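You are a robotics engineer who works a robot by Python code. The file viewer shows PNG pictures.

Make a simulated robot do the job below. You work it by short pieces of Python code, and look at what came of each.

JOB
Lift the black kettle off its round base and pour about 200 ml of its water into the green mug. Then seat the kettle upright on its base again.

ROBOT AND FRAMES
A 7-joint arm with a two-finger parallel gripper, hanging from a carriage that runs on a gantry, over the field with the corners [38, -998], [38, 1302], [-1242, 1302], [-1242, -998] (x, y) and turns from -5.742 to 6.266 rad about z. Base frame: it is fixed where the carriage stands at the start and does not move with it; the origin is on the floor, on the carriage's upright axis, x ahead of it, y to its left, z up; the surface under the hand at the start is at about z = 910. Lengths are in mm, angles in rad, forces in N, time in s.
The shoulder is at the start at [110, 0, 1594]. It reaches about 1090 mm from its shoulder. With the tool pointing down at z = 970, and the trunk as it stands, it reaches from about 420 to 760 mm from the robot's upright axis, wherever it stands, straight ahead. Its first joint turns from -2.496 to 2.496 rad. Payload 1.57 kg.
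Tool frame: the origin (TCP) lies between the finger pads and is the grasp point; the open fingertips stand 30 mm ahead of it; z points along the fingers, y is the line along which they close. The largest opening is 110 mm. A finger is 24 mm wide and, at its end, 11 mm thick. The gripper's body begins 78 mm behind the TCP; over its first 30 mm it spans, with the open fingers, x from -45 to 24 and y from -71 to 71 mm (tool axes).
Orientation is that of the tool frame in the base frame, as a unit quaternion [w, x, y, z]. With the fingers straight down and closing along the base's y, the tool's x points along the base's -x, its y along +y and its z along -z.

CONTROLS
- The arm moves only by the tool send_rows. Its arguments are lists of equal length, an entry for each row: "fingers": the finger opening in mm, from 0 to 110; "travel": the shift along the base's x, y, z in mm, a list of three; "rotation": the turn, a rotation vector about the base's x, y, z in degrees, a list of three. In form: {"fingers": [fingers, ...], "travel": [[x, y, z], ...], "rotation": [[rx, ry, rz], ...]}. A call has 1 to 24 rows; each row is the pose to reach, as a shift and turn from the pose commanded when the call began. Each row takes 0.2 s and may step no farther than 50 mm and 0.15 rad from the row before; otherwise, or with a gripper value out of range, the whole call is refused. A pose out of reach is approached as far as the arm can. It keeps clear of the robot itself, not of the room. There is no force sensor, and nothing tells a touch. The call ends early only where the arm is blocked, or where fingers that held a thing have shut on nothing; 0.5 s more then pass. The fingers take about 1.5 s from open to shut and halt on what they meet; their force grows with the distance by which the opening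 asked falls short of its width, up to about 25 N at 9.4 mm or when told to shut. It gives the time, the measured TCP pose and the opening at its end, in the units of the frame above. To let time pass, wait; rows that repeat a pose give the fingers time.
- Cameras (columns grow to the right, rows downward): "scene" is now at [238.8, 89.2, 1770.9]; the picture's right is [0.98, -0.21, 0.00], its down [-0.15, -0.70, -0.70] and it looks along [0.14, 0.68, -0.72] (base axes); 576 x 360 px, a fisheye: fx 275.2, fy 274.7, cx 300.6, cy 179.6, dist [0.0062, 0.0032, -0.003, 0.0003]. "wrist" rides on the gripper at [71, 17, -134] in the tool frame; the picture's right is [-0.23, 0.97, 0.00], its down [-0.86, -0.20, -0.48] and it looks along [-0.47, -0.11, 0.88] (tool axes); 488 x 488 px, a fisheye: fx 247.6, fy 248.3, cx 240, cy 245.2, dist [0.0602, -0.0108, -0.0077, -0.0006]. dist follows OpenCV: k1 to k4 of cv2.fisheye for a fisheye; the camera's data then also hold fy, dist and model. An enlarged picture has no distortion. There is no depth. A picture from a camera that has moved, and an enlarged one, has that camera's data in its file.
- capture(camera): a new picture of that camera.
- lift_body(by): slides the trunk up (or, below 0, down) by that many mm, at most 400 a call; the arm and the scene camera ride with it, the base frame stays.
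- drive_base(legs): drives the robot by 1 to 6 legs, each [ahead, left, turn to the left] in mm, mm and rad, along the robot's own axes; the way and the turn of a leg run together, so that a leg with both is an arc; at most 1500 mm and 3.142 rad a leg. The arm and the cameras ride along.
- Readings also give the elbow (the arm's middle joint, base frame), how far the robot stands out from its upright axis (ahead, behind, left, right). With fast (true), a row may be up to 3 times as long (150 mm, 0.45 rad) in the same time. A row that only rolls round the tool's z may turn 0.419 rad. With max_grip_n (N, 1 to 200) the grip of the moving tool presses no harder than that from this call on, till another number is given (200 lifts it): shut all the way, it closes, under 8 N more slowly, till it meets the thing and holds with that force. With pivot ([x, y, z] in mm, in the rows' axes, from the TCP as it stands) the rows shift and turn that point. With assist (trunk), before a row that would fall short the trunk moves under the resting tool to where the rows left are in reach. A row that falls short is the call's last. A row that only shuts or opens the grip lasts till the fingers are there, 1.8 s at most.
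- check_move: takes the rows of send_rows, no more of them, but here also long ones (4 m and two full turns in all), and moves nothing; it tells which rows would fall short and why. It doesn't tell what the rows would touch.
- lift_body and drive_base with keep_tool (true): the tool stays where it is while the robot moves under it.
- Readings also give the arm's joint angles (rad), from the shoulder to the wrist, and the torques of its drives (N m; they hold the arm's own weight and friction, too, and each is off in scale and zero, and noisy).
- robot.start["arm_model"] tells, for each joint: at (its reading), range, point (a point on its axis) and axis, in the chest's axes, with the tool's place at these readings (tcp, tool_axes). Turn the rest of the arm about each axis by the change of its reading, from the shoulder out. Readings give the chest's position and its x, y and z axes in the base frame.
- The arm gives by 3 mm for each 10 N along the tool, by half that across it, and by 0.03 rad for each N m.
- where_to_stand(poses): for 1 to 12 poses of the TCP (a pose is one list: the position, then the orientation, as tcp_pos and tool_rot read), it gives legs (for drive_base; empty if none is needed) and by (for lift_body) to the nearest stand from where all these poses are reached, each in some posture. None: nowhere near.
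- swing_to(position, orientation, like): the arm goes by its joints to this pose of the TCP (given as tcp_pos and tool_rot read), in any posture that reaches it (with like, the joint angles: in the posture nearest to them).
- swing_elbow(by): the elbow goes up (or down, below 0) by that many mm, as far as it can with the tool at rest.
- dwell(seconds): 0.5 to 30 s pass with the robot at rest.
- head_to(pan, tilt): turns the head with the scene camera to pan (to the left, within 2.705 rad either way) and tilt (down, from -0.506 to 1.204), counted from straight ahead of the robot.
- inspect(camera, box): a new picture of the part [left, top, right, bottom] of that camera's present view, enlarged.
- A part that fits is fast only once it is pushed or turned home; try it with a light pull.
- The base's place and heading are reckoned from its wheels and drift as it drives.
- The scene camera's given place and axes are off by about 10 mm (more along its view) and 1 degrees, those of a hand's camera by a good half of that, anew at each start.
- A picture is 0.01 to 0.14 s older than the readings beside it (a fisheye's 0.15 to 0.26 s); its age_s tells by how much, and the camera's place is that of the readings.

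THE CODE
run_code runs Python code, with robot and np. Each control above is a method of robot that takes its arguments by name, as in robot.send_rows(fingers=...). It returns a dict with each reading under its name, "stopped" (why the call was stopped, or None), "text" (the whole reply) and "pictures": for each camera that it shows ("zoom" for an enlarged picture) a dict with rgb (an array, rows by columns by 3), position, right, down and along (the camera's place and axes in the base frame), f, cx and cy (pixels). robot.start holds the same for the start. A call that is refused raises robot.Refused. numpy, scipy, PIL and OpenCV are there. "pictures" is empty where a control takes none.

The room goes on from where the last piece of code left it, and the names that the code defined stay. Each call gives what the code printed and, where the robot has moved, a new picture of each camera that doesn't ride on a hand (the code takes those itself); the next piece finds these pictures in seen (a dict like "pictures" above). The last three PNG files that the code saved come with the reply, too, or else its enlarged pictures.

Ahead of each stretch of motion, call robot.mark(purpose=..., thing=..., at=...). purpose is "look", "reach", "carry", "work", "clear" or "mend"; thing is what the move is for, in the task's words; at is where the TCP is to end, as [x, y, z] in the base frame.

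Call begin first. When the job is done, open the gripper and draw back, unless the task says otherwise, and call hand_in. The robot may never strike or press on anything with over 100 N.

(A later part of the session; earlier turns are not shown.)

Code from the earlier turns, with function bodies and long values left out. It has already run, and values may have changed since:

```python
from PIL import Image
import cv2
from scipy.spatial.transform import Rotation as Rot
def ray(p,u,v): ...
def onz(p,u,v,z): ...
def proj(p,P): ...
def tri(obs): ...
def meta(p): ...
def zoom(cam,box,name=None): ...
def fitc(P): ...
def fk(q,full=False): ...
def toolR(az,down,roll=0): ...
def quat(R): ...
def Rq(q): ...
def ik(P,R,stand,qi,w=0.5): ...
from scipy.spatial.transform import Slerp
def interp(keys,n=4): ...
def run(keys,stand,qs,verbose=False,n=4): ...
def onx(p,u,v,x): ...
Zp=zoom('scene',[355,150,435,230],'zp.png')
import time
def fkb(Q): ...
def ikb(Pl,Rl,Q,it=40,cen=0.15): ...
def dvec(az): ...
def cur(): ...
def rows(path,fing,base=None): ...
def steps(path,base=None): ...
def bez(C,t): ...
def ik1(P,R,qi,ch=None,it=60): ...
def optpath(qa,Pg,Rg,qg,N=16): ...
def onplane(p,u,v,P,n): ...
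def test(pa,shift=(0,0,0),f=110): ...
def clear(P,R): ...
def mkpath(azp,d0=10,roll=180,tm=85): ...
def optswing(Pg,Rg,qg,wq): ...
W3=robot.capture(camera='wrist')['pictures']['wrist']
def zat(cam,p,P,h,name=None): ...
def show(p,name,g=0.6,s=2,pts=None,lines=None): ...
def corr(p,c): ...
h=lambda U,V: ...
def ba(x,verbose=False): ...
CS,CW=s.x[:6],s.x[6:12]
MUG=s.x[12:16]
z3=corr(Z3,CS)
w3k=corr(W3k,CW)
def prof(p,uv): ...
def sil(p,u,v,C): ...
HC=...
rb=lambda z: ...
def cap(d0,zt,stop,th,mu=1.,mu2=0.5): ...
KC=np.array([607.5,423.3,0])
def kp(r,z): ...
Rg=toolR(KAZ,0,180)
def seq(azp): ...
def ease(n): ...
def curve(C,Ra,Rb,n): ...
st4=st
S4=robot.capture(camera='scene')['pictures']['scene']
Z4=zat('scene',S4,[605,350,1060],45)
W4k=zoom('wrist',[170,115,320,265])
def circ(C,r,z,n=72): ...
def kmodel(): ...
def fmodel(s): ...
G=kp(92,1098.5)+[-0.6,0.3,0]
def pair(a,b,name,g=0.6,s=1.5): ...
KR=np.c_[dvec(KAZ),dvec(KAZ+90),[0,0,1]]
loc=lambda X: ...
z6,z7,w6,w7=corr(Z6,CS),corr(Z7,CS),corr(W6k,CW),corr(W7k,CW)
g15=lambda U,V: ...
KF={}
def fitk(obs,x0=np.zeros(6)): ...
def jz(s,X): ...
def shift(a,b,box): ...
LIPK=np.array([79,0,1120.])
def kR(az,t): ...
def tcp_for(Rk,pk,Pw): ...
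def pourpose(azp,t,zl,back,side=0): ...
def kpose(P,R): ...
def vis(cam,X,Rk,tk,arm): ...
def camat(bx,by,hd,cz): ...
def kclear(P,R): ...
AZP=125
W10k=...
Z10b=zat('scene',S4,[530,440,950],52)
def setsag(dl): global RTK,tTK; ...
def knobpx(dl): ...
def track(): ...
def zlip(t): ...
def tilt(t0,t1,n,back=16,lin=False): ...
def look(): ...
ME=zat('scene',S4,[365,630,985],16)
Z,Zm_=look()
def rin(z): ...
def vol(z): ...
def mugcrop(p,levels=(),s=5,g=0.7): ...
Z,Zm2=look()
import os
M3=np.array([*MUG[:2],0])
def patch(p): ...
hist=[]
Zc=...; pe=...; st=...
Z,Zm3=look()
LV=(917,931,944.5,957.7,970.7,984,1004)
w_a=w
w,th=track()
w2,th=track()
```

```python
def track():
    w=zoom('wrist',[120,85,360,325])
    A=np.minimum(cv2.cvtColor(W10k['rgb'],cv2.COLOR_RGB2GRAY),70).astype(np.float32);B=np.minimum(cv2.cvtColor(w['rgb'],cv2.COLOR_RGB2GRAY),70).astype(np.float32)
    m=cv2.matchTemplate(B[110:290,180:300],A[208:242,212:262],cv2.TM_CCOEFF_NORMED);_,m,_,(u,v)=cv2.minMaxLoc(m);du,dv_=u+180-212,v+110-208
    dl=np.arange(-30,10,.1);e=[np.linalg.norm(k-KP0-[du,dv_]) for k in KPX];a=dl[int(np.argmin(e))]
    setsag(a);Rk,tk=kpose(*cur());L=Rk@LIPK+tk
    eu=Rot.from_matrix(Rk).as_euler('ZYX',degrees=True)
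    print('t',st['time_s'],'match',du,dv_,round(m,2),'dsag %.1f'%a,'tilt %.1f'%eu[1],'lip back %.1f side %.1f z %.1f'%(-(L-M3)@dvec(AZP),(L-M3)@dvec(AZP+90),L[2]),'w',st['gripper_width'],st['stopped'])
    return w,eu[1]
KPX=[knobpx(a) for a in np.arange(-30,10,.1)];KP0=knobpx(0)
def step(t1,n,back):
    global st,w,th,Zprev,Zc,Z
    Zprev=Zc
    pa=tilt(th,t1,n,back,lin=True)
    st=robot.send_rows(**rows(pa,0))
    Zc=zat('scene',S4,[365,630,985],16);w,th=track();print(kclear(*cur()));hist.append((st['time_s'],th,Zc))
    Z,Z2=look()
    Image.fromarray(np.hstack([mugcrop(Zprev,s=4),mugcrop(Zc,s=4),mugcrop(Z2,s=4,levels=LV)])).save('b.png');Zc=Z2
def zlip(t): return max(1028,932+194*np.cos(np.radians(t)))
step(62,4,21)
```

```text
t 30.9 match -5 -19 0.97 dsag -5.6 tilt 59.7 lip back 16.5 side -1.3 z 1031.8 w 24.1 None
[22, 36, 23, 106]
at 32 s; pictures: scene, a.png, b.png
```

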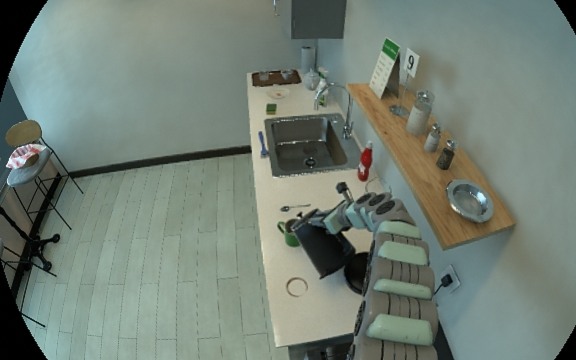

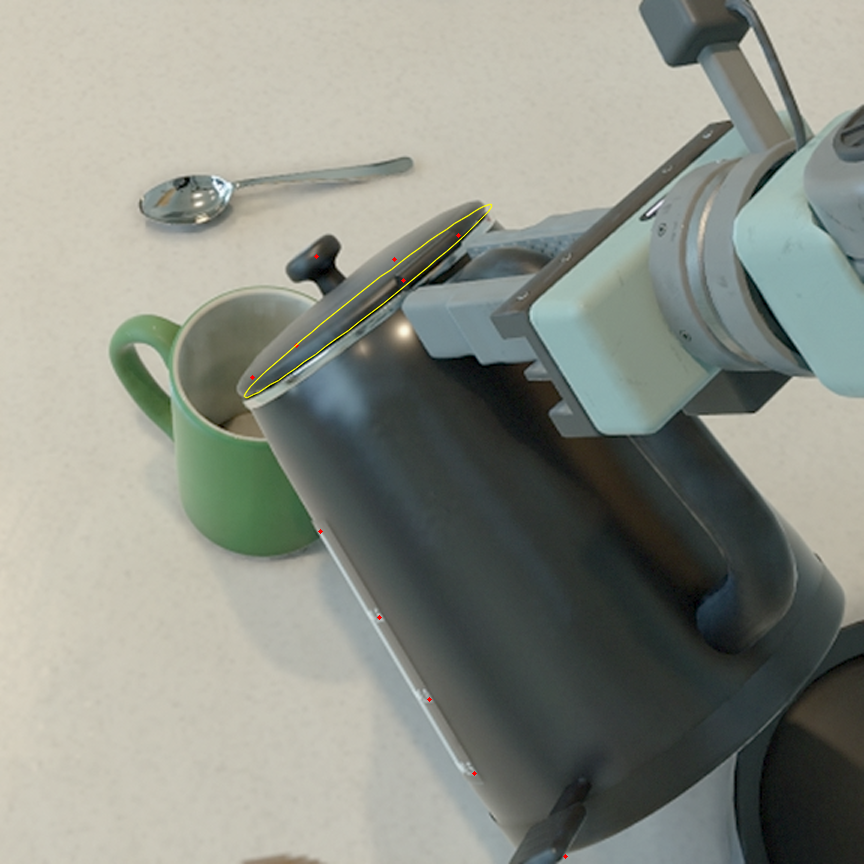

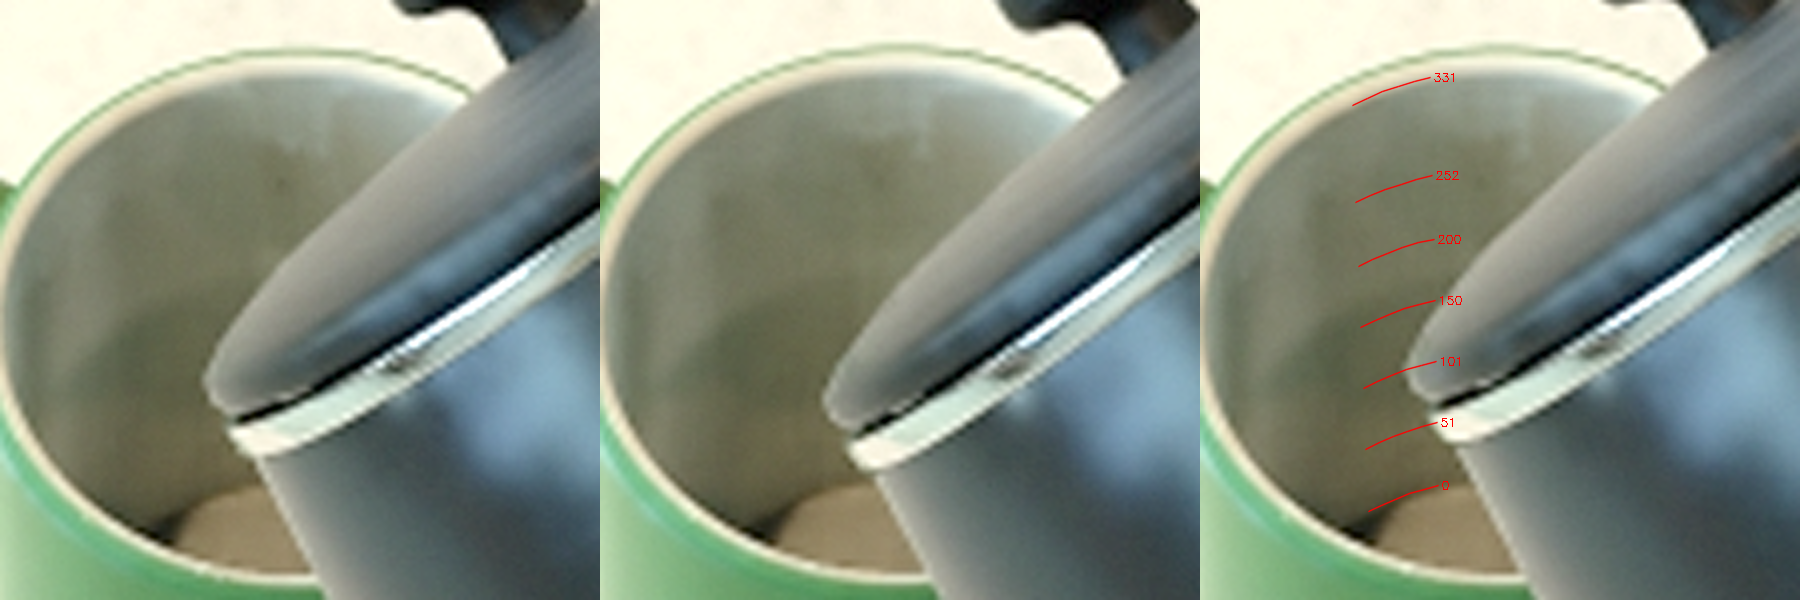

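```python
w,th=track()
Z=zat('scene',S4,[430,540,1050],52);show(Z,'a.png')
Wn=zoom('wrist',[190,160,290,260]);show(Wn,'b.png',g=0.5)
print(robot.capture(camera='wrist').keys())
for pitch in (60,70,80,90,100): 
    print(pitch,test([(np.array([410,568,1175.]),toolR(AZP,a,180)) for a in range(50,pitch+1,10)],f=0))
```

```text
t 30.9 match -6 -26 0.97 dsag -7.5 tilt 57.8 lip back 11.8 side -1.3 z 1035.2 w 24.1 None
dict_keys(['stopped', 'text', 'taken', 'pictures'])
60 every row is in reach
70 every row is in reach
80 every row is in reach
90 every row is in reach
100 would fall short: row 6 (row 6: the arm can't take that pose from this posture; short by 0.0 mm and 0.052 rad; no clear posture reaches the last pose from here; it does with the tool turned by [0.209, 0.157, 0.0] rad about the base axes; with assist the robot looks for a place from which the rows are in reach)
at 32 s; pictures: scene, a.png, b.png
```

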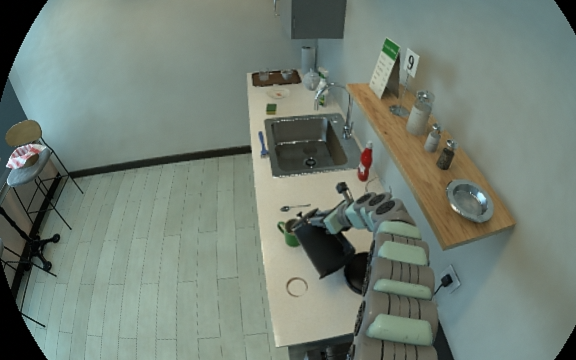

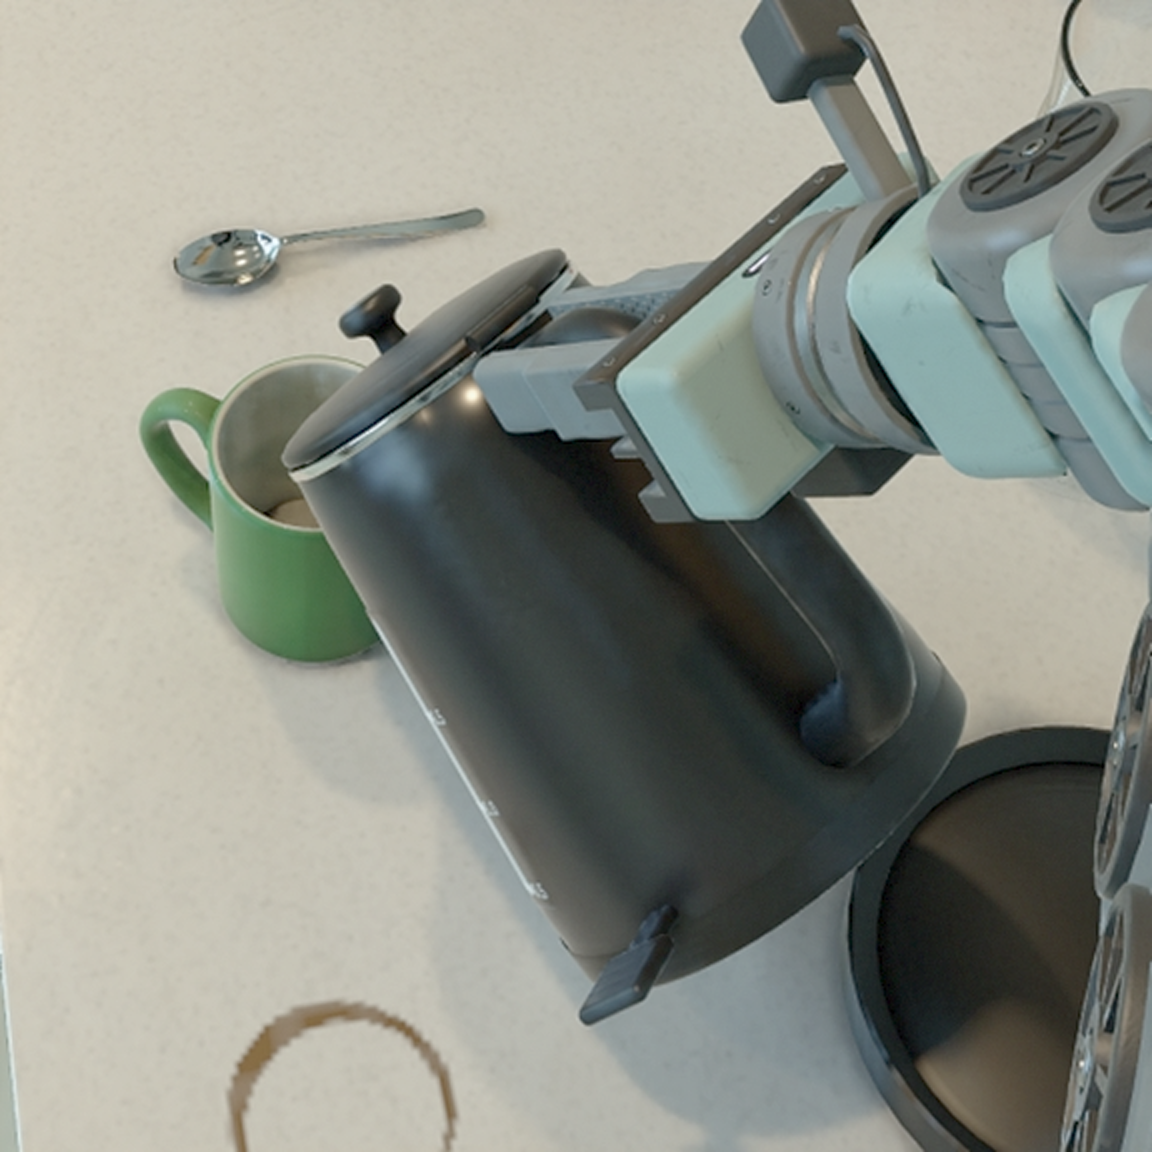

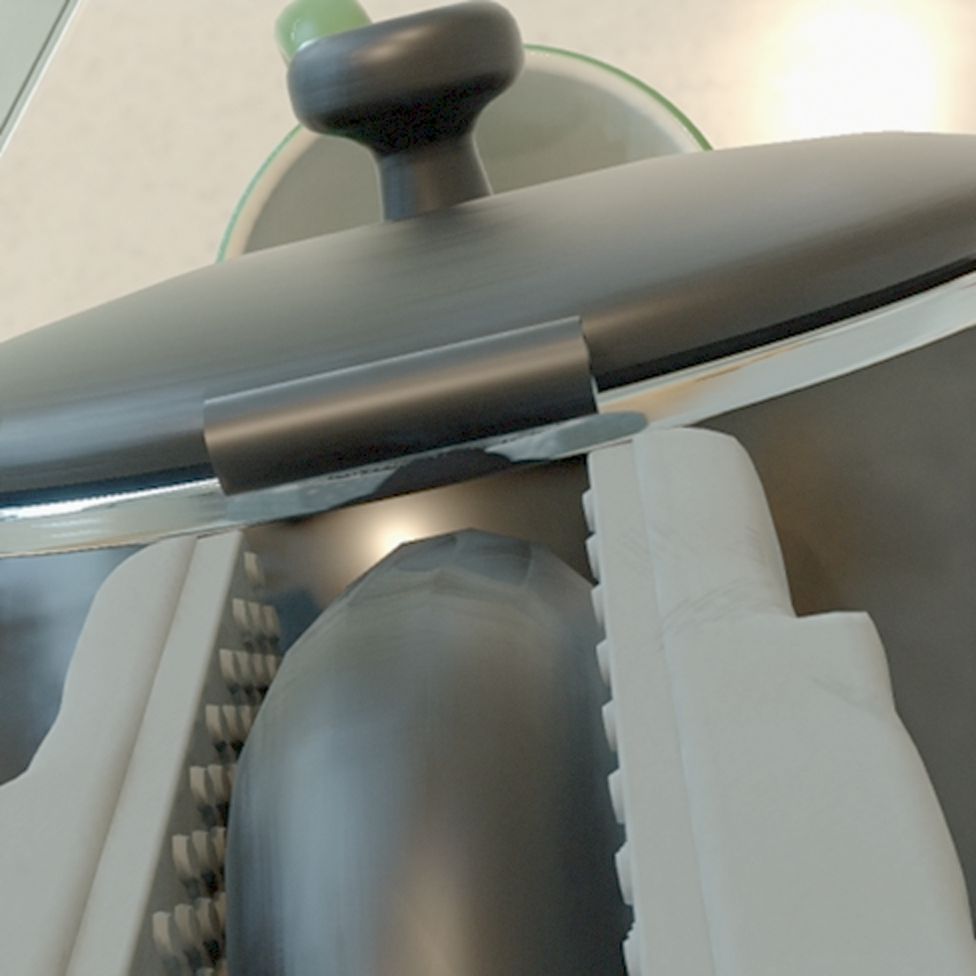

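```python
zz_,wn=corr(Z,CS),corr(Wn,CW)
obs=[(zz_,k,*h(U,V)) for k,(U,V) in dict(knob=(371,311),hingeR=(529,288),hingeL=(471,344),m15=(431,713),m10=(483,803),m05=(531,889)).items()]
obs+=[(wn,k,*h(U,V)) for k,(U,V) in dict(knob=(406,72),hingeR=(589,364),hingeL=(214,448)).items()]
x,Rk,tk,e=fitk(obs,np.r_[-150,170,80,Rot.from_matrix(KR.T@kR(125,58)).as_rotvec()]);print(Rot.from_matrix(Rk).as_euler('ZYX',degrees=True),e,'lip',Rk@LIPK+tk, 'pred',kpose(*cur())[0]@LIPK+kpose(*cur())[1])
P,R=cur();print('handle in tool',[np.round((R.T@(Rk@[-r,0,z]+tk-P))[[2,0]],1) for r,z in HC[:7]],np.degrees(np.arcsin(-R[2,2])))
gx,gy,gz=np.meshgrid(np.arange(-80,81,2.),np.arange(-80,81,2.),np.arange(933,1120,2.),indexing='ij')
ins=np.hypot(gx,gy)<rb(gz)-3.2;VX=np.c_[gx[ins],gz[ins]]
print('gauge',[(z,round((VX[:,1]<z).sum()*8/1000)) for z in (961.4,992.8,1027.4)])
for t in (55,60,64,68,72,76,80):
    up=np.array([-np.sin(np.radians(t)),np.cos(np.radians(t))]);o=[]
    for lp in ([77,1120],[56,1120]):
        m=VX@up<np.array(lp)@up;o+=[round(m.sum()*8/1000),np.round(VX[m].mean(0))]
    print(t,o)
```

```text
[123.557  57.258  -1.065] [2.167 1.013 0.988 0.757 1.302 0.75  1.487 0.516 0.432] lip [ 371.29   631.824 1033.685] pred [ 371.201  627.649 1035.239]
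handle in tool [array([33.2, -2.3]), array([15.4,  0.6]), array([-1.2,  4.3]), array([-15.5,   3.6]), array([-27.9,  -4.5]), array([-35.9, -16.4]), array([-40.1, -36. ])] 48.090921136028086
gauge [(961.4, 540), (992.8, 1045), (1027.4, 1589)]
55 [1221, array([ 20., 980.]), 1629, array([ 13., 989.])]
60 [948, array([ 28., 978.]), 1373, array([ 20., 987.])]
64 [746, array([ 35., 976.]), 1166, array([ 26., 986.])]
68 [563, array([ 41., 975.]), 967, array([ 32., 986.])]
72 [400, array([ 47., 972.]), 780, array([ 37., 985.])]
76 [261, array([ 53., 970.]), 606, array([ 43., 985.])]
80 [143, array([ 60., 966.]), 444, array([ 48., 984.])]
at 32 s; pictures: none, as the robot has not moved
```

```python
RTK1=R.T@Rk;tTK1=R.T@(tk-P);PIV=np.array([22,0,-6.]);W10k=w;w10=corr(w,CW);P10,R10=cur();setsag(0);th=57.3
KPX=[knobpx(a) for a in np.arange(-30,10,.1)];KP0=knobpx(0)
TU,TV=212-6,208-26
def track():
    w=zoom('wrist',[120,85,360,325])
    A=np.minimum(cv2.cvtColor(W10k['rgb'],cv2.COLOR_RGB2GRAY),60).astype(np.float32);B=np.minimum(cv2.cvtColor(w['rgb'],cv2.COLOR_RGB2GRAY),60).astype(np.float32)
    m=cv2.matchTemplate(B[80:290,160:300],A[TV:TV+34,TU:TU+50],cv2.TM_CCOEFF_NORMED);_,m,_,(u,v)=cv2.minMaxLoc(m);du,dv_=u+160-TU,v+80-TV
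    dl=np.arange(-30,10,.1);e=np.linalg.norm(np.array(KPX)-KP0-[du,dv_],axis=1);a=dl[int(np.argmin(e))]
    setsag(a);Rk,tk=kpose(*cur());L=Rk@LIPK+tk
    eu=Rot.from_matrix(Rk).as_euler('ZYX',degrees=True)
    print('t',st['time_s'],'match',du,dv_,round(m,2),'dsag %.1f'%a,'tilt %.1f'%eu[1],'lip back %.1f side %.1f z %.1f'%(-(L-M3)@dvec(AZP),(L-M3)@dvec(AZP+90),L[2]),'w',st['gripper_width'],st['stopped'])
    return w,eu[1]
def patch(p):
    pc=corr(p,CS);u,v=proj(pc,[MUG[0],MUG[1],1005])[0];u,v=int(round(u)),int(round(v))
    a=p['rgb'].astype(float);ref=a[v-150:v-120,u-150:u-100].mean((0,1))
    return np.r_[a[v+56:v+61,u-25:u-18].mean((0,1))/ref,a[v+42:v+49,u-42:u-33].mean((0,1))/ref]*100
def zlip(t): return max(1022,928+194*np.cos(np.radians(t)))
print([patch(a[2]) for a in hist]);pe=patch(Zc);Zdry=Zc;slip=2.7
for i in range(2):
    t1=th+5+slip;th0=th
    st=robot.send_rows(**rows(tilt(th,t1,3,17+2.3*slip,lin=True),0))
    w,th=track();Zc=zat('scene',S4,[365,630,985],16);pp=patch(Zc);slip=t1-th;print(pp,'slip',slip);hist.append((st['time_s'],th,Zc))
    if np.abs(pp-pe).max()>2.5 or st['stopped'] or th-th0<3.2: break
    slip+=1
Image.fromarray(np.hstack([mugcrop(Zdry,s=4),mugcrop(hist[-2][2],s=4),mugcrop(Zc,s=4)])).save('b.png');show(Zc,'a.png',g=0.7,s=1.5);show(w,'c.png',s=1.5)
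```

```text
[array([45.861, 40.619, 30.099, 25.459, 25.319, 18.132]), array([45.755, 40.495, 29.966, 25.132, 24.732, 17.601]), array([46.379, 41.223, 30.463, 25.133, 24.997, 17.81 ])]
t 33.4 match -2 -9 0.97 dsag -2.4 tilt 62.4 lip back 13.8 side -0.2 z 1025.4 w 24.1 None
[44.857 40.014 29.526 25.322 24.89  17.834] slip 2.6126218414530626
t 35.4 match -14 -52 0.93 dsag -13.7 tilt 59.7 lip back -5.1 side 3.2 z 1032.9 w 23.3 None
[51.094 49.402 44.023 21.746 21.888 15.989] slip 11.317339753699336
at 36 s; pictures: scene, b.png, a.png, c.png
```

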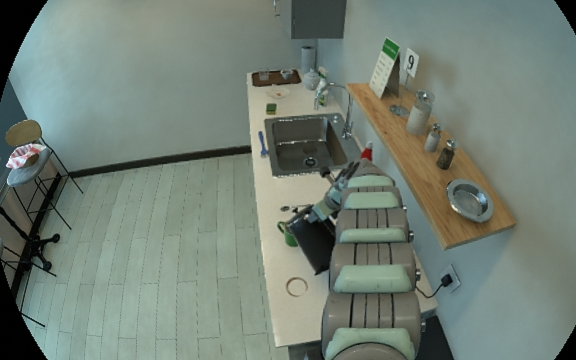

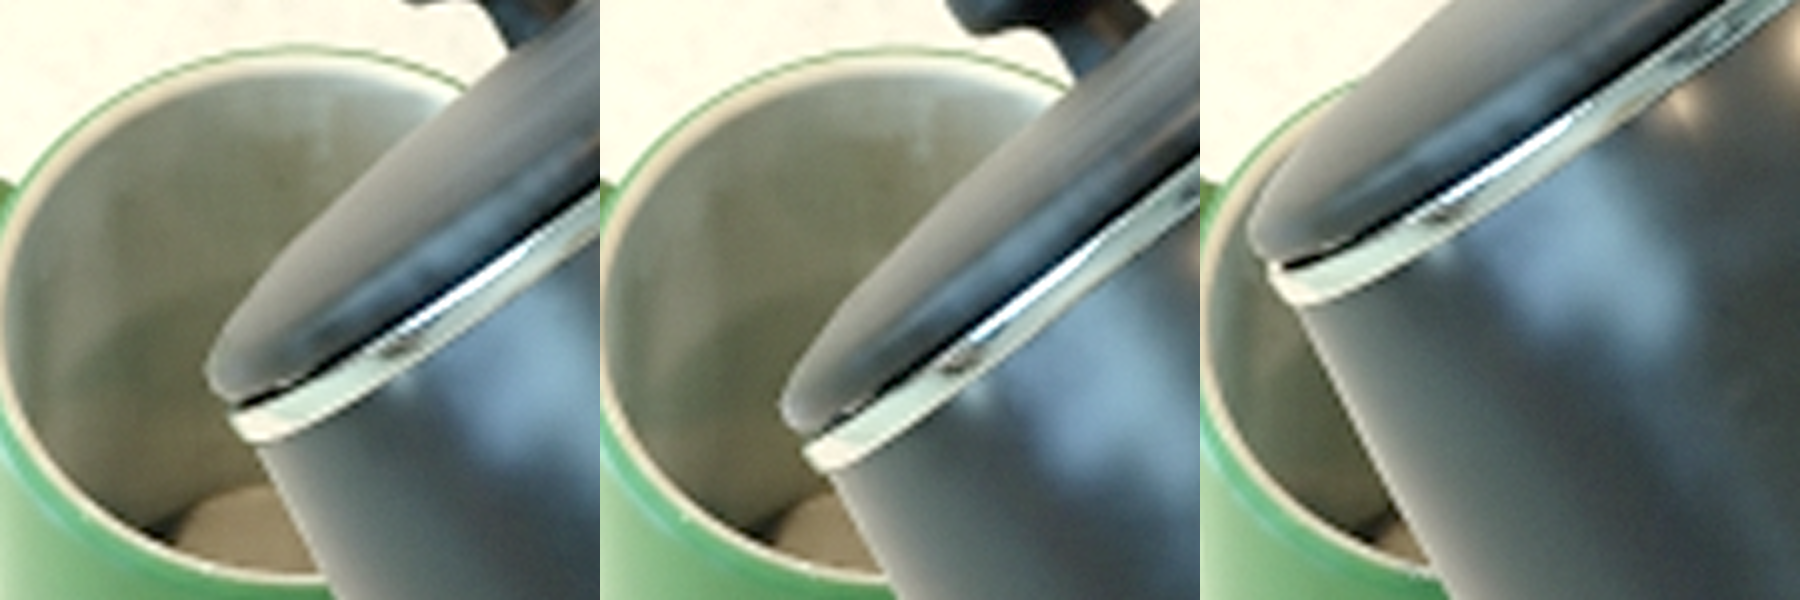

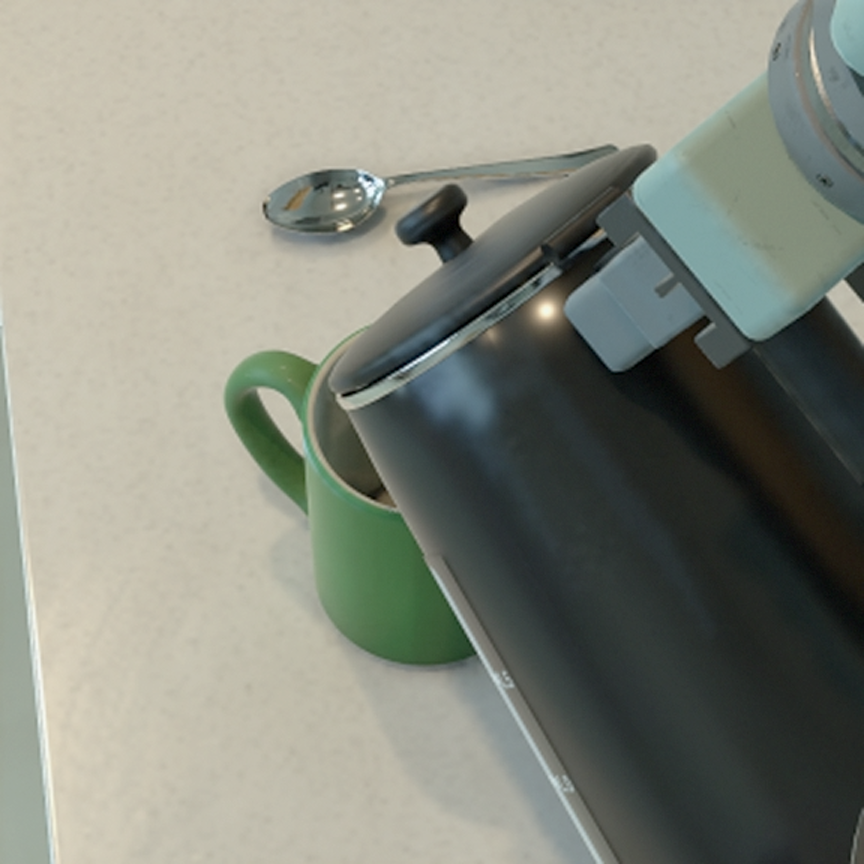

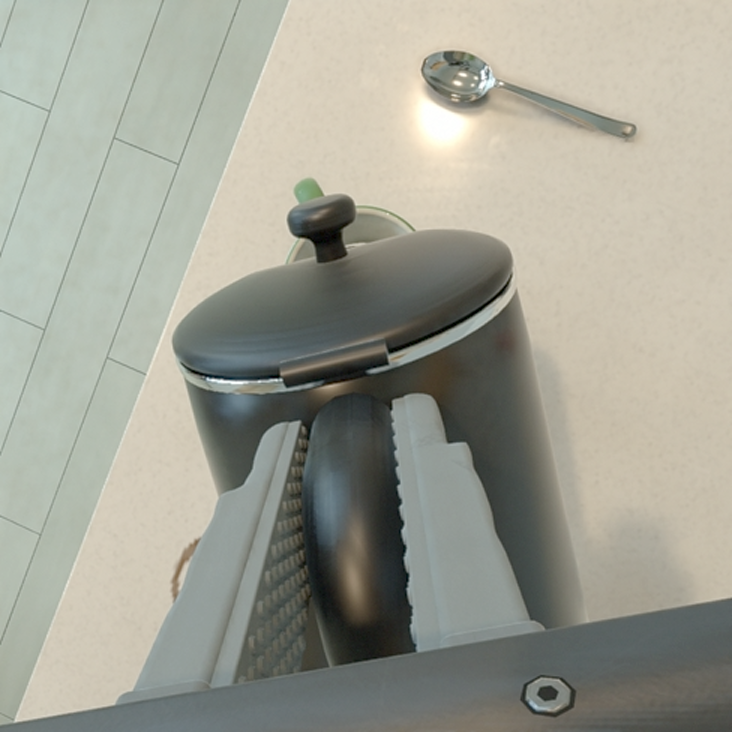

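```python
w,th=track()
Z=zat('scene',S4,[410,560,1050],52);show(Z,'a.png')
Wn=zoom('wrist',[165,125,315,275]);show(Wn,'b.png',g=0.5)
print(st['text'])
```

```text
t 35.4 match -16 -58 0.92 dsag -15.2 tilt 58.2 lip back -9.2 side 3.2 z 1035.2 w 23.3 None
time_s: 35.4
tcp_pos: [419.5, 552.0, 1176.0]
tool_rot: [-0.201, 0.447, 0.866, 0.097]
gripper_width: 23.3
joint angles: [-0.276, 0.604, -0.485, -0.145, 0.703, -0.323, 1.845]
joint torques: [-10.27, 50.85, 10.86, 13.01, 4.02, 5.02, -0.24]
elbow: [423.7, 286.1, 1535.2]
joints allow a turn about the tool's z of: [1.396, -5.061]
trunk travel left (down, up): [-542.0, 53.0]
robot x, y, heading: [25.2, -41.1, 0.004]
stands out: [526.0, 140.0, 627.0, 101.0]
chest position: [26.7, -43.9, 1603.4]
chest axes: [[1.0, -0.0003, -0.0004], [0.0003, 1.0, -0.0012], [0.0004, 0.0012, 1.0]]
head pan, tilt: [1.363, 0.801]
at 36 s; pictures: a.png, b.png
```

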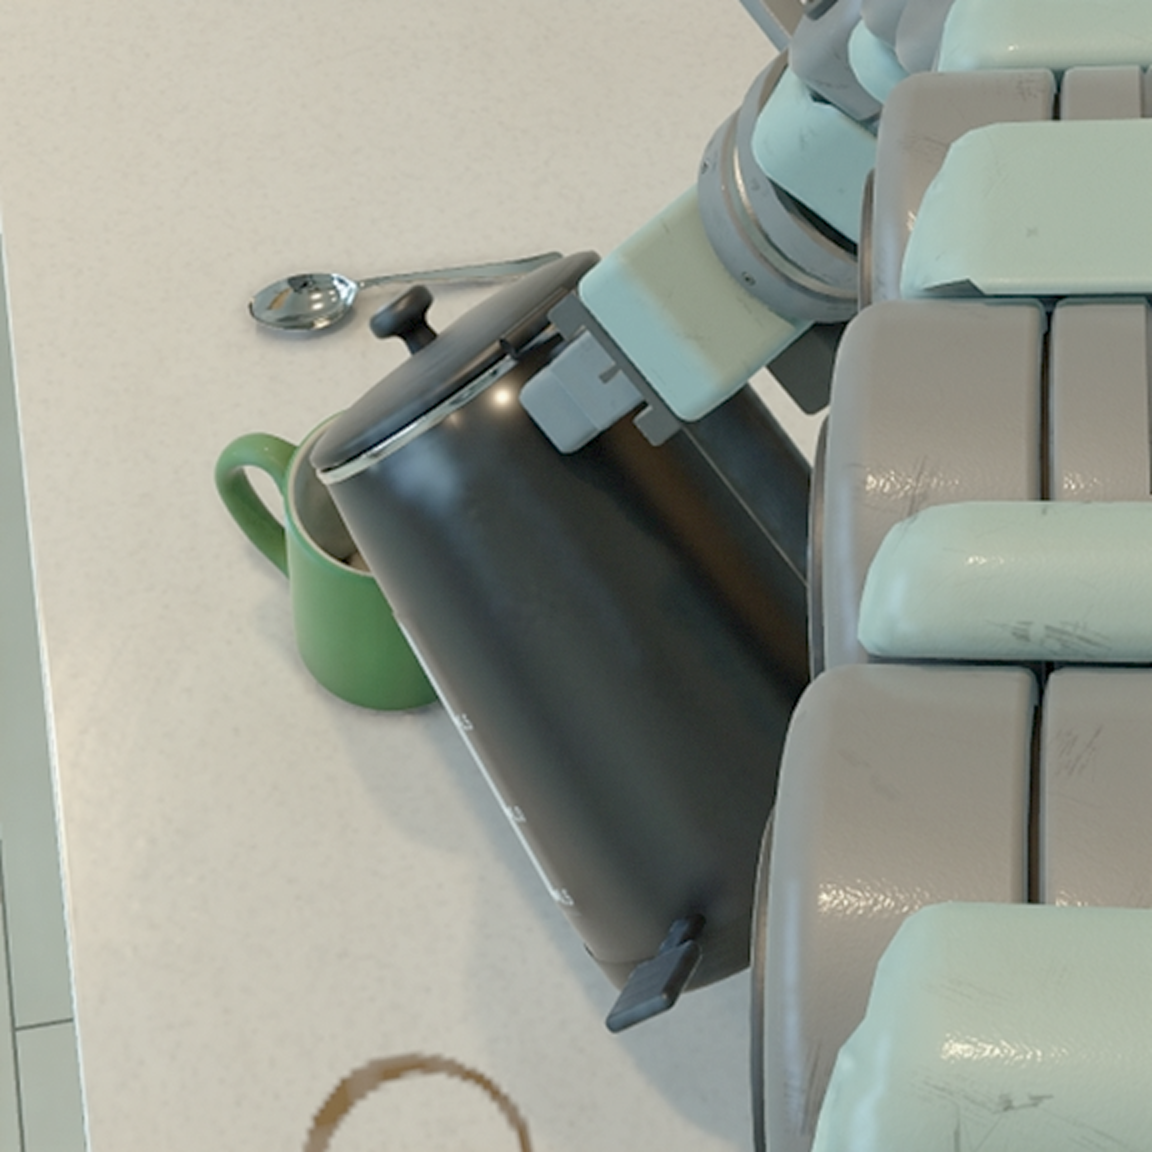

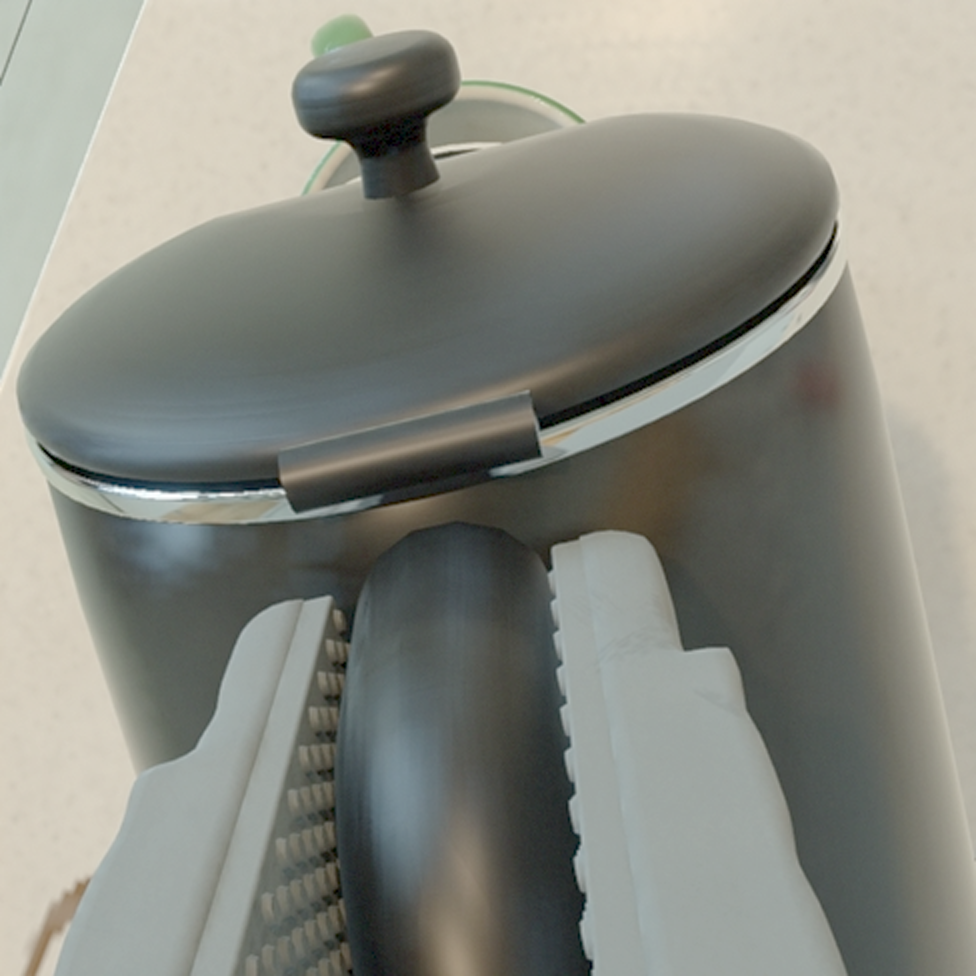

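```python
zz_,wn=corr(Z,CS),corr(Wn,CW)
obs=[(zz_,k,*h(U,V)) for k,(U,V) in dict(knob=(401,312),hingeL=(506,346),m15=(456,719),m10=(507,810),m05=(554,897)).items()]
obs+=[(wn,k,*h(U,V)) for k,(U,V) in dict(knob=(376,87),hingeR=(536,423),hingeL=(285,481)).items()]
x,Rk,tk,e=fitk(obs,np.r_[-150,170,80,Rot.from_matrix(KR.T@kR(125,58)).as_rotvec()]);print(Rot.from_matrix(Rk).as_euler('ZYX',degrees=True),e,'lip',Rk@LIPK+tk, 'pred',kpose(*cur())[0]@LIPK+kpose(*cur())[1])
def camT(p,s):
    R=Rq(s['tool_rot']);return R.T@np.c_[p['right'],p['down'],p['along']],R.T@(np.array(p['position'])-s['tcp_pos'])
CR,Ct=camT(W10k,dict(tool_rot=quat(R10),tcp_pos=P10));print(Ct,camT(W4k,st4)[1])
def tcp_from(p):
    R=Rot.from_matrix(np.c_[p['right'],p['down'],p['along']]@CR.T).as_matrix();return np.array(p['position'])-R@Ct,R
P,R=tcp_from(Wn);print(P,cur()[0])
print('handle in tool',[np.round((R.T@(Rk@[-r,0,z]+tk-P))[[2,0]],1) for r,z in HC[:7]],np.degrees(np.arcsin(-R[2,2])))
RTK=R.T@Rk;tTK=R.T@(tk-P);print(kclear(P,R))
show(zz_,'a.png',pts=np.array([Rk@v+tk for v in KF.values()]),lines=[circ(MUG,38.2,1005.2),circ([0,0],59.4,1122)@Rk.T+tk,circ([0,0],80,926)@Rk.T+tk])
z10b=corr(Z10b,CS)
show(z10b,'b.png',g=0.45,lines=[circ(KC+[0.3,1.2,0],r,z)[::2][a:a+3] for r,z in [(90,930),(81,922)] for a in range(0,34,4)])
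```

```text
[125.008  55.283   0.196] [1.907 0.987 0.725 1.27  0.61  1.443 1.069 0.575] lip [ 355.279  645.608 1044.71 ] pred [ 355.515  642.263 1035.246]
[  72.862   18.333 -132.735] [  70.406   16.553 -133.543]
[ 418.813  552.319 1178.2  ] [ 419.5  552.  1176. ]
handle in tool [array([34.3,  7.2]), array([16.5,  4.4]), array([-0.4,  2.7]), array([-13.8,  -2.5]), array([-23.1, -14.1]), array([-26.9, -27.9]), array([-24.8, -47.8])] 64.34895182269865
[19, 63, 23, 135]
at 36 s; pictures: a.png, b.png
```

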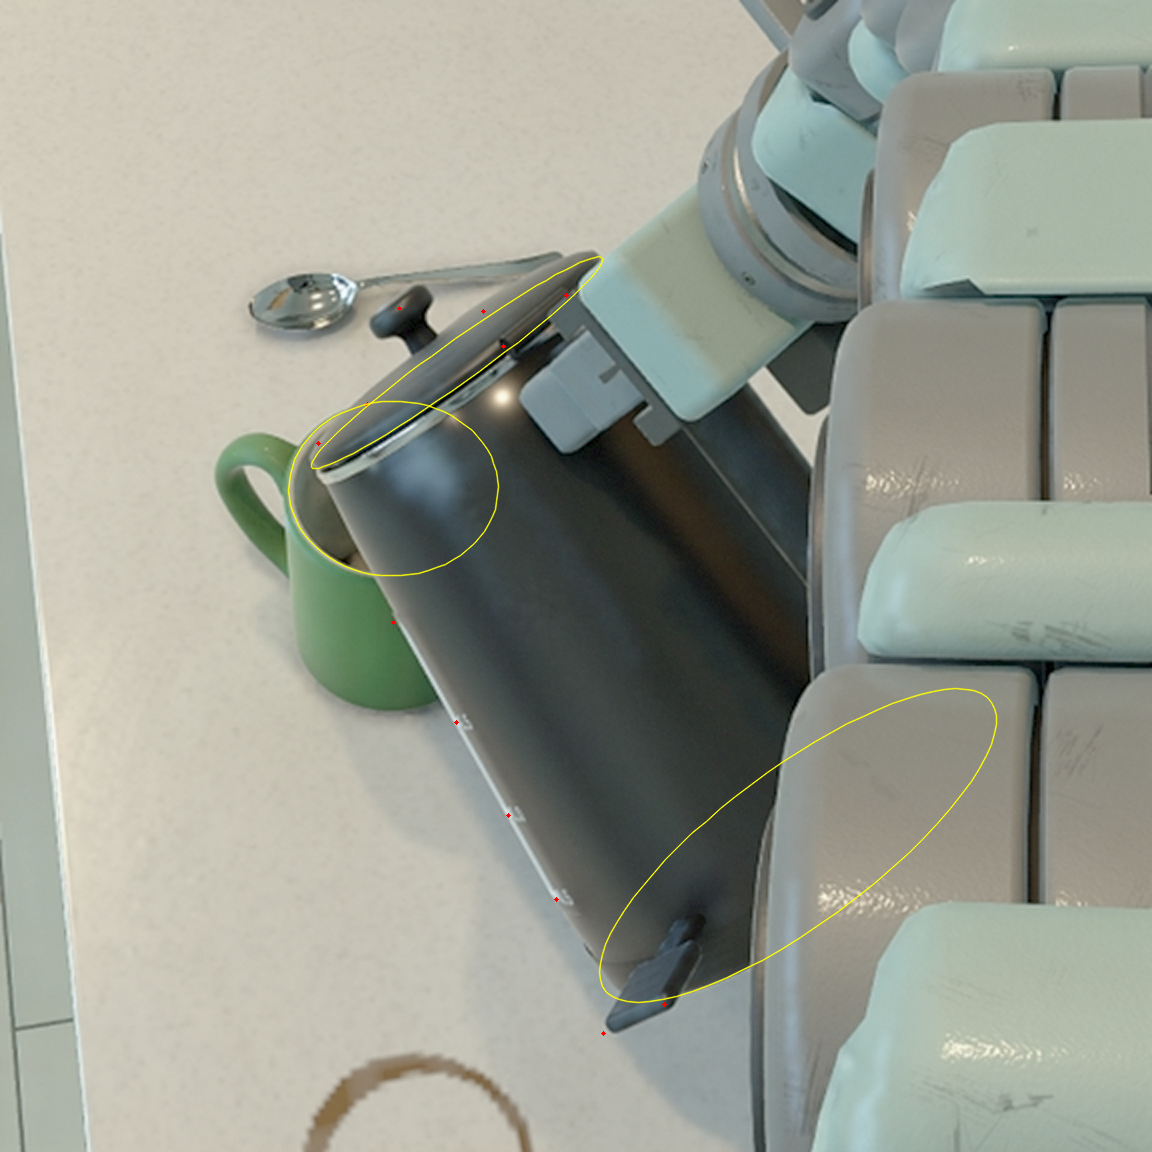

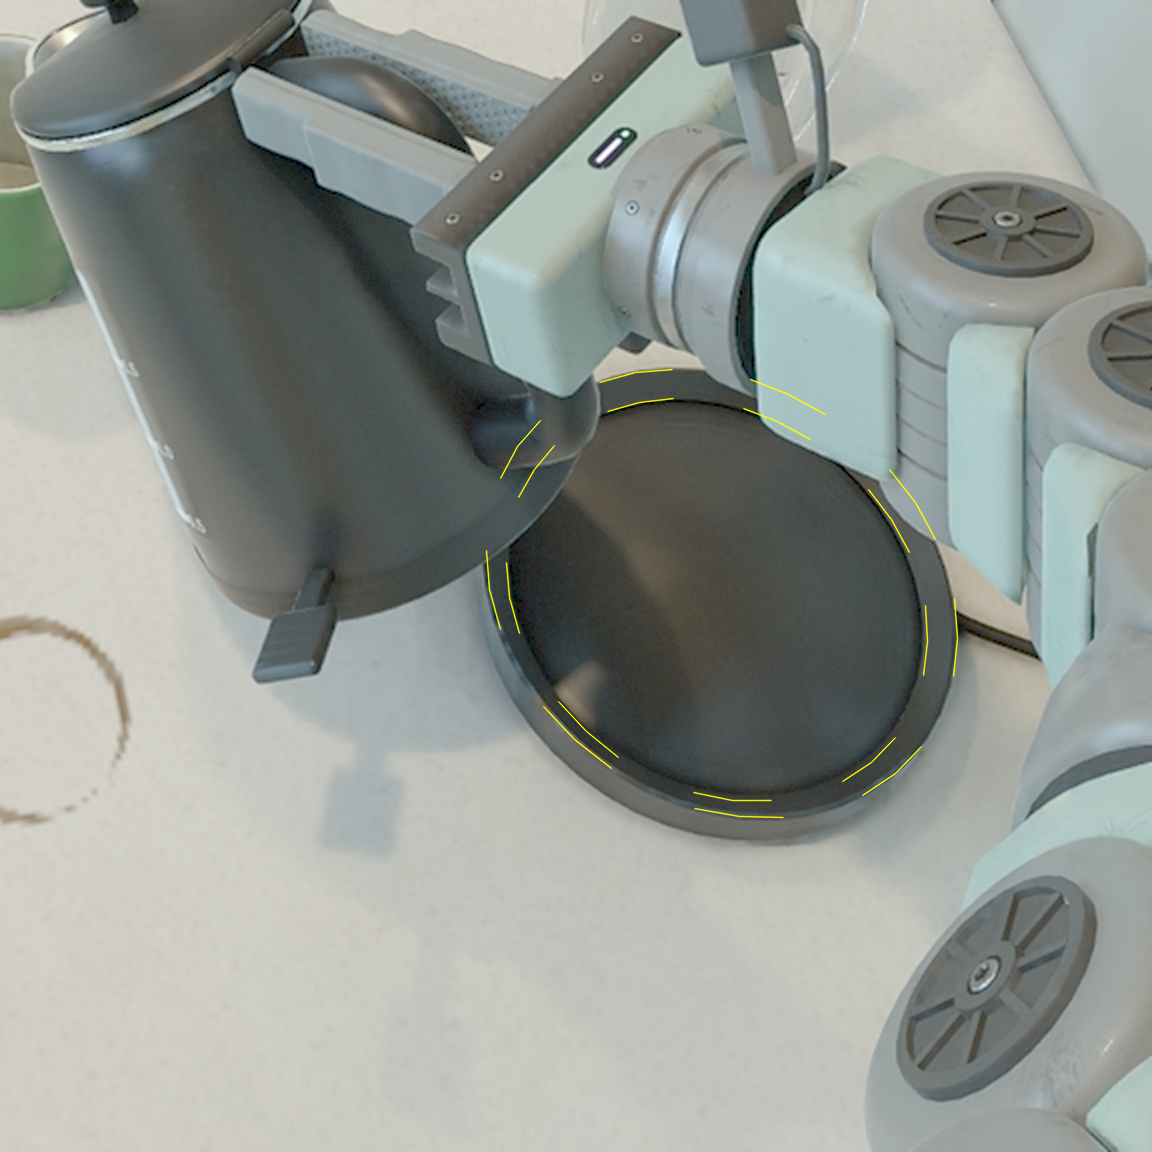

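```python
w4k,zp,w3,z4=corr(W4k,CW),corr(Zp,CS),corr(W3,CW),corr(Z4,CS)
for zz in (1130,1140,1150,1160):
    print(zz,fitc([onz(zp,*a,zz) for a in [(177,205),(190,238),(230,267),(295,282),(340,271),(364,235),(350,197),(192,172)]]),fitc([onz(w3,*h(*a),zz) for a in [(584,234),(600,248),(640,262),(668,263),(672,254),(650,238)]]))
print('foot',fitc([onz(z3,*h(*a),910) for a in [(219,20),(230,70),(265,118),(310,145),(355,154),(390,149)]]))
print('handle top',tri([(zp,262,318),(w3k,*h(393,100))]))
print('handle low',[onz(z3,*h(410,138),zz) for zz in (960,980,1000)],[onz(z6,*g15(338,98),zz) for zz in (960,980,1000)])
print('handle mid',tri([(zp,268,345),(w3k,*h(412,135))]))
show(zp,'a.png',s=1.5)
```

```text
1130 (array([689.655, 657.698]), np.float64(48.782974138904365), np.float64(0.718912324408201)) (array([675.698, 635.898]), np.float64(49.60241004026261), np.float64(3.1738669770527834))
1140 (array([682.653, 648.925]), np.float64(48.030689523911164), np.float64(0.7078259425151876)) (array([654.475, 604.215]), np.float64(45.7659245600914), np.float64(2.9283850626947987))
1150 (array([675.651, 640.152]), np.float64(47.27840490891018), np.float64(0.6967395606221157)) (array([633.252, 572.532]), np.float64(41.92943907992559), np.float64(2.6829031483368078))
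1160 (array([668.649, 631.38 ]), np.float64(46.52612029392732), np.float64(0.6856531787290976)) (array([612.029, 540.848]), np.float64(38.09295359976832), np.float64(2.437421233978866))
foot (array([692.764, 665.766]), np.float64(50.7516099385125), np.float64(0.6921074812564897))
handle top (array([ 682.216,  623.945, 1086.028]), [0.13273539146391103, 0.13273539146410554])
handle low [array([680.682, 593.403, 960.   ]), array([669.679, 583.025, 980.   ]), array([ 658.675,  572.647, 1000.   ])] [array([681.824, 599.018, 960.   ]), array([672.598, 586.876, 980.   ]), array([ 663.372,  574.734, 1000.   ])]
handle mid (array([ 683.127,  609.077, 1079.8  ]), [2.1242759889220935, 2.1242759889221077])
at 36 s; pictures: a.png
```

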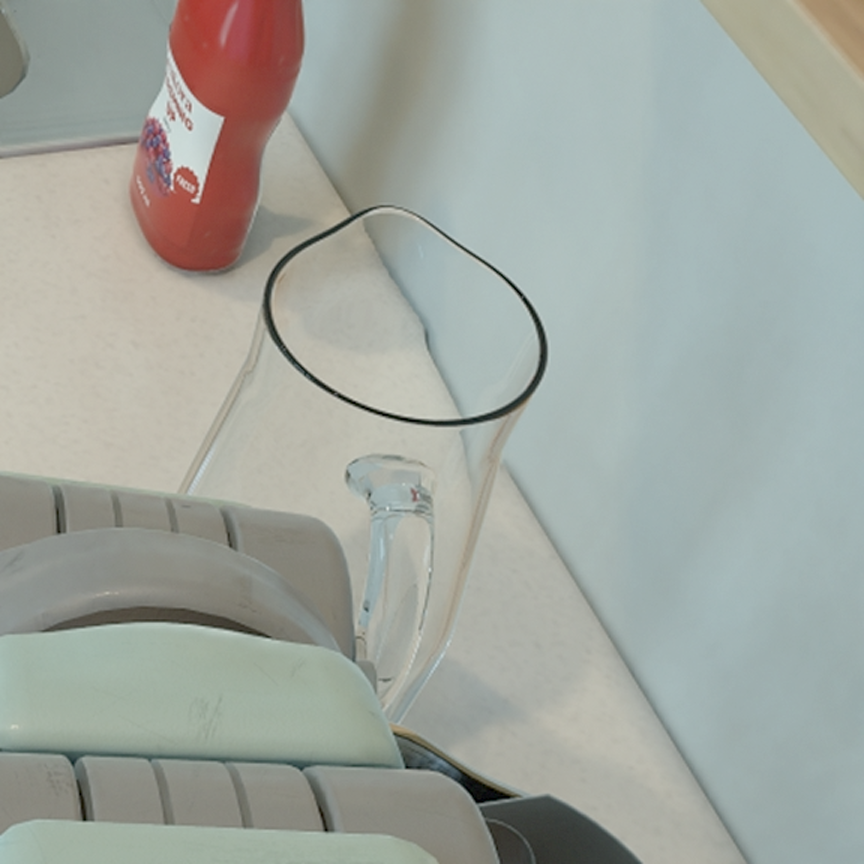

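```python
def sideT(camrear=True):
    xk=np.array([-1.,0,0]) if camrear else np.array([1.,0,0]);zk=np.array([0,-1.,0])
    Rkt=np.c_[xk,np.cross(zk,xk),zk];pk=np.array([-90,-3,1038.])
    return Rkt.T,-Rkt.T@pk
def tf(Rk,pk,Pw,T):
    R=Rk@T[0].T;return (np.array(Pw)-R@(T[0]@pk+T[1]),R)
CH=np.array([25,-44,1603.])
for camrear in (True,False):
    T=sideT(camrear);Gs,Rs=tf(KR,np.zeros(3),KC,T)
    mid=Slerp([0,1],Rot.from_matrix([Rg,Rs]))(0.5).as_matrix()
    ks=[([500,480,1195],toolR(110,25,180)),([606,425,1192],toolR(90,8,180)),(G,Rg),(kp(185,1098),Rg),([545,250,1070],mid),(Gs-Rs[:,2]*65,Rs),(Gs,Rs),(Gs+[0,0,35],Rs),
        tf(kR(125,15),np.array([0,0,926.]),[510,440,965],T)]
    for azp in (150,160):
        k2=ks+[tf(kR(azp,t),LIPK,M3-dvec(azp)*16+[0,0,zlip(t)],T) for t in (40,60,70,85)]
        print(camrear,azp,test(k2,f=0))
    q=np.array(st['joint angles'])
    for i,(P,R) in enumerate(interp([cur()]+k2,4)):
        q,e=ik1(P,R,q,it=25)
        if i%4==3: print('  ',np.round(P),q,round(e,1),np.round(fk(q,True)[2][3]+CH))
```

```text
True 150 would fall short: row 9 (row 9: the arm can't take that pose from this posture; short by 74.0 mm and 4.59 rad; another posture of the arm reaches the last pose; with assist the robot looks for a place from which the rows are in reach)
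True 160 would fall short: row 9 (row 9: the arm can't take that pose from this posture; short by 74.0 mm and 4.59 rad; another posture of the arm reaches the last pose; with assist the robot looks for a place from which the rows are in reach)
   [ 500.  480. 1195.] [ 0.37   0.482 -0.587 -0.164  1.397 -0.295  1.005] 0.0 [ 514.  101. 1445.]
   [ 606.  425. 1192.] [ 0.652  0.305 -0.533 -0.087  1.202 -0.296  0.929] 0.0 [ 495.    8. 1334.]
   [ 606.  332. 1098.] [ 0.613  0.225 -0.335 -0.025  1.123 -0.429  0.796] 0.0 [ 455.  -29. 1242.]
   [ 605.  238. 1098.] [ 0.88   0.238 -0.366 -0.073  0.991 -0.449  0.729] 0.0 [ 459. -110. 1256.]
   [ 545.  250. 1070.] [ 1.214 -0.014 -0.205 -0.044  1.178 -0.483  0.748] 0.0 [ 276.  -24. 1171.]
   [ 544.  334. 1038.] [ 0.349 -0.014 -0.377 -0.056  2.862 -0.528  0.761] 39.5 [ 238.  144. 1219.]
   [ 609.  333. 1038.] [ 0.345 -0.012 -0.392 -0.002  2.862 -0.454  0.79 ] 52.0 [ 241.  149. 1224.]
   [ 609.  333. 1073.] [ 0.431  0.    -0.422 -0.053  2.862 -0.487  0.699] 37.7 [ 271.  144. 1233.]
   [ 546.  394. 1096.] [ 1.04  -0.193 -0.279  0.106  1.228 -0.354  1.261] 0.0 [ 218.  155. 1267.]
   [ 551.  572. 1122.] [-0.244  0.207 -0.231  0.061  2.011 -0.24   1.414] 0.0 [ 346.  165. 1211.]
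   [ 526.  581. 1130.] [-0.275  0.186 -0.239  0.098  1.918 -0.221  1.165] 0.0 [ 318.  169. 1203.]
   [ 506.  588. 1153.] [-0.303  0.166 -0.25   0.16   1.658 -0.198  1.281] 0.0 [ 291.  172. 1197.]
   [ 470.  601. 1183.] [-0.412  0.15  -0.252  0.245  1.248 -0.18   1.508] 0.0 [ 252.  183. 1192.]
False 150 every row is in reach
False 160 every row is in reach
   [ 500.  480. 1195.] [ 0.37   0.482 -0.587 -0.164  1.397 -0.295  1.005] 0.0 [ 514.  101. 1445.]
   [ 606.  425. 1192.] [ 0.652  0.305 -0.533 -0.087  1.202 -0.296  0.929] 0.0 [ 495.    8. 1334.]
   [ 606.  332. 1098.] [ 0.613  0.225 -0.335 -0.025  1.123 -0.429  0.796] 0.0 [ 455.  -29. 1242.]
   [ 605.  238. 1098.] [ 0.88   0.238 -0.366 -0.073  0.991 -0.449  0.729] 0.0 [ 459. -110. 1256.]
   [ 545.  250. 1070.] [ 2.106 -0.053 -0.221 -0.26  -0.506  0.013  0.191] 0.0 [ 266. -110. 1184.]
   [ 544.  334. 1038.] [-0.32   0.108 -0.258  0.144  0.555  0.32   0.684] 0.0 [ 231.  160. 1183.]
   [ 609.  333. 1038.] [-0.494  0.175 -0.141  0.119  0.826  0.309  0.69 ] 0.0 [ 288.  162. 1182.]
   [ 609.  333. 1073.] [-0.446  0.139 -0.172  0.193  0.871  0.26   0.495] 0.0 [ 256.  151. 1174.]
   [ 546.  394. 1096.] [-0.589  0.068 -0.077  0.337  0.597  0.006  0.561] 0.0 [ 193.   88. 1149.]
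   [ 551.  572. 1122.] [-1.161  0.258  0.156  0.119 -0.676  0.149  1.728] 0.0 [ 294.  224. 1229.]
   [ 526.  581. 1130.] [-1.127  0.23   0.105  0.174 -0.832  0.103  1.497] 0.0 [ 272.  210. 1206.]
   [ 506.  588. 1153.] [-1.186  0.215  0.114  0.207 -0.98   0.069  1.503] 0.0 [ 255.  203. 1199.]
   [ 470.  601. 1183.] [-1.343  0.201  0.163  0.232 -1.139  0.024  1.493] 0.0 [ 235.  196. 1197.]
at 36 s; pictures: scene
```

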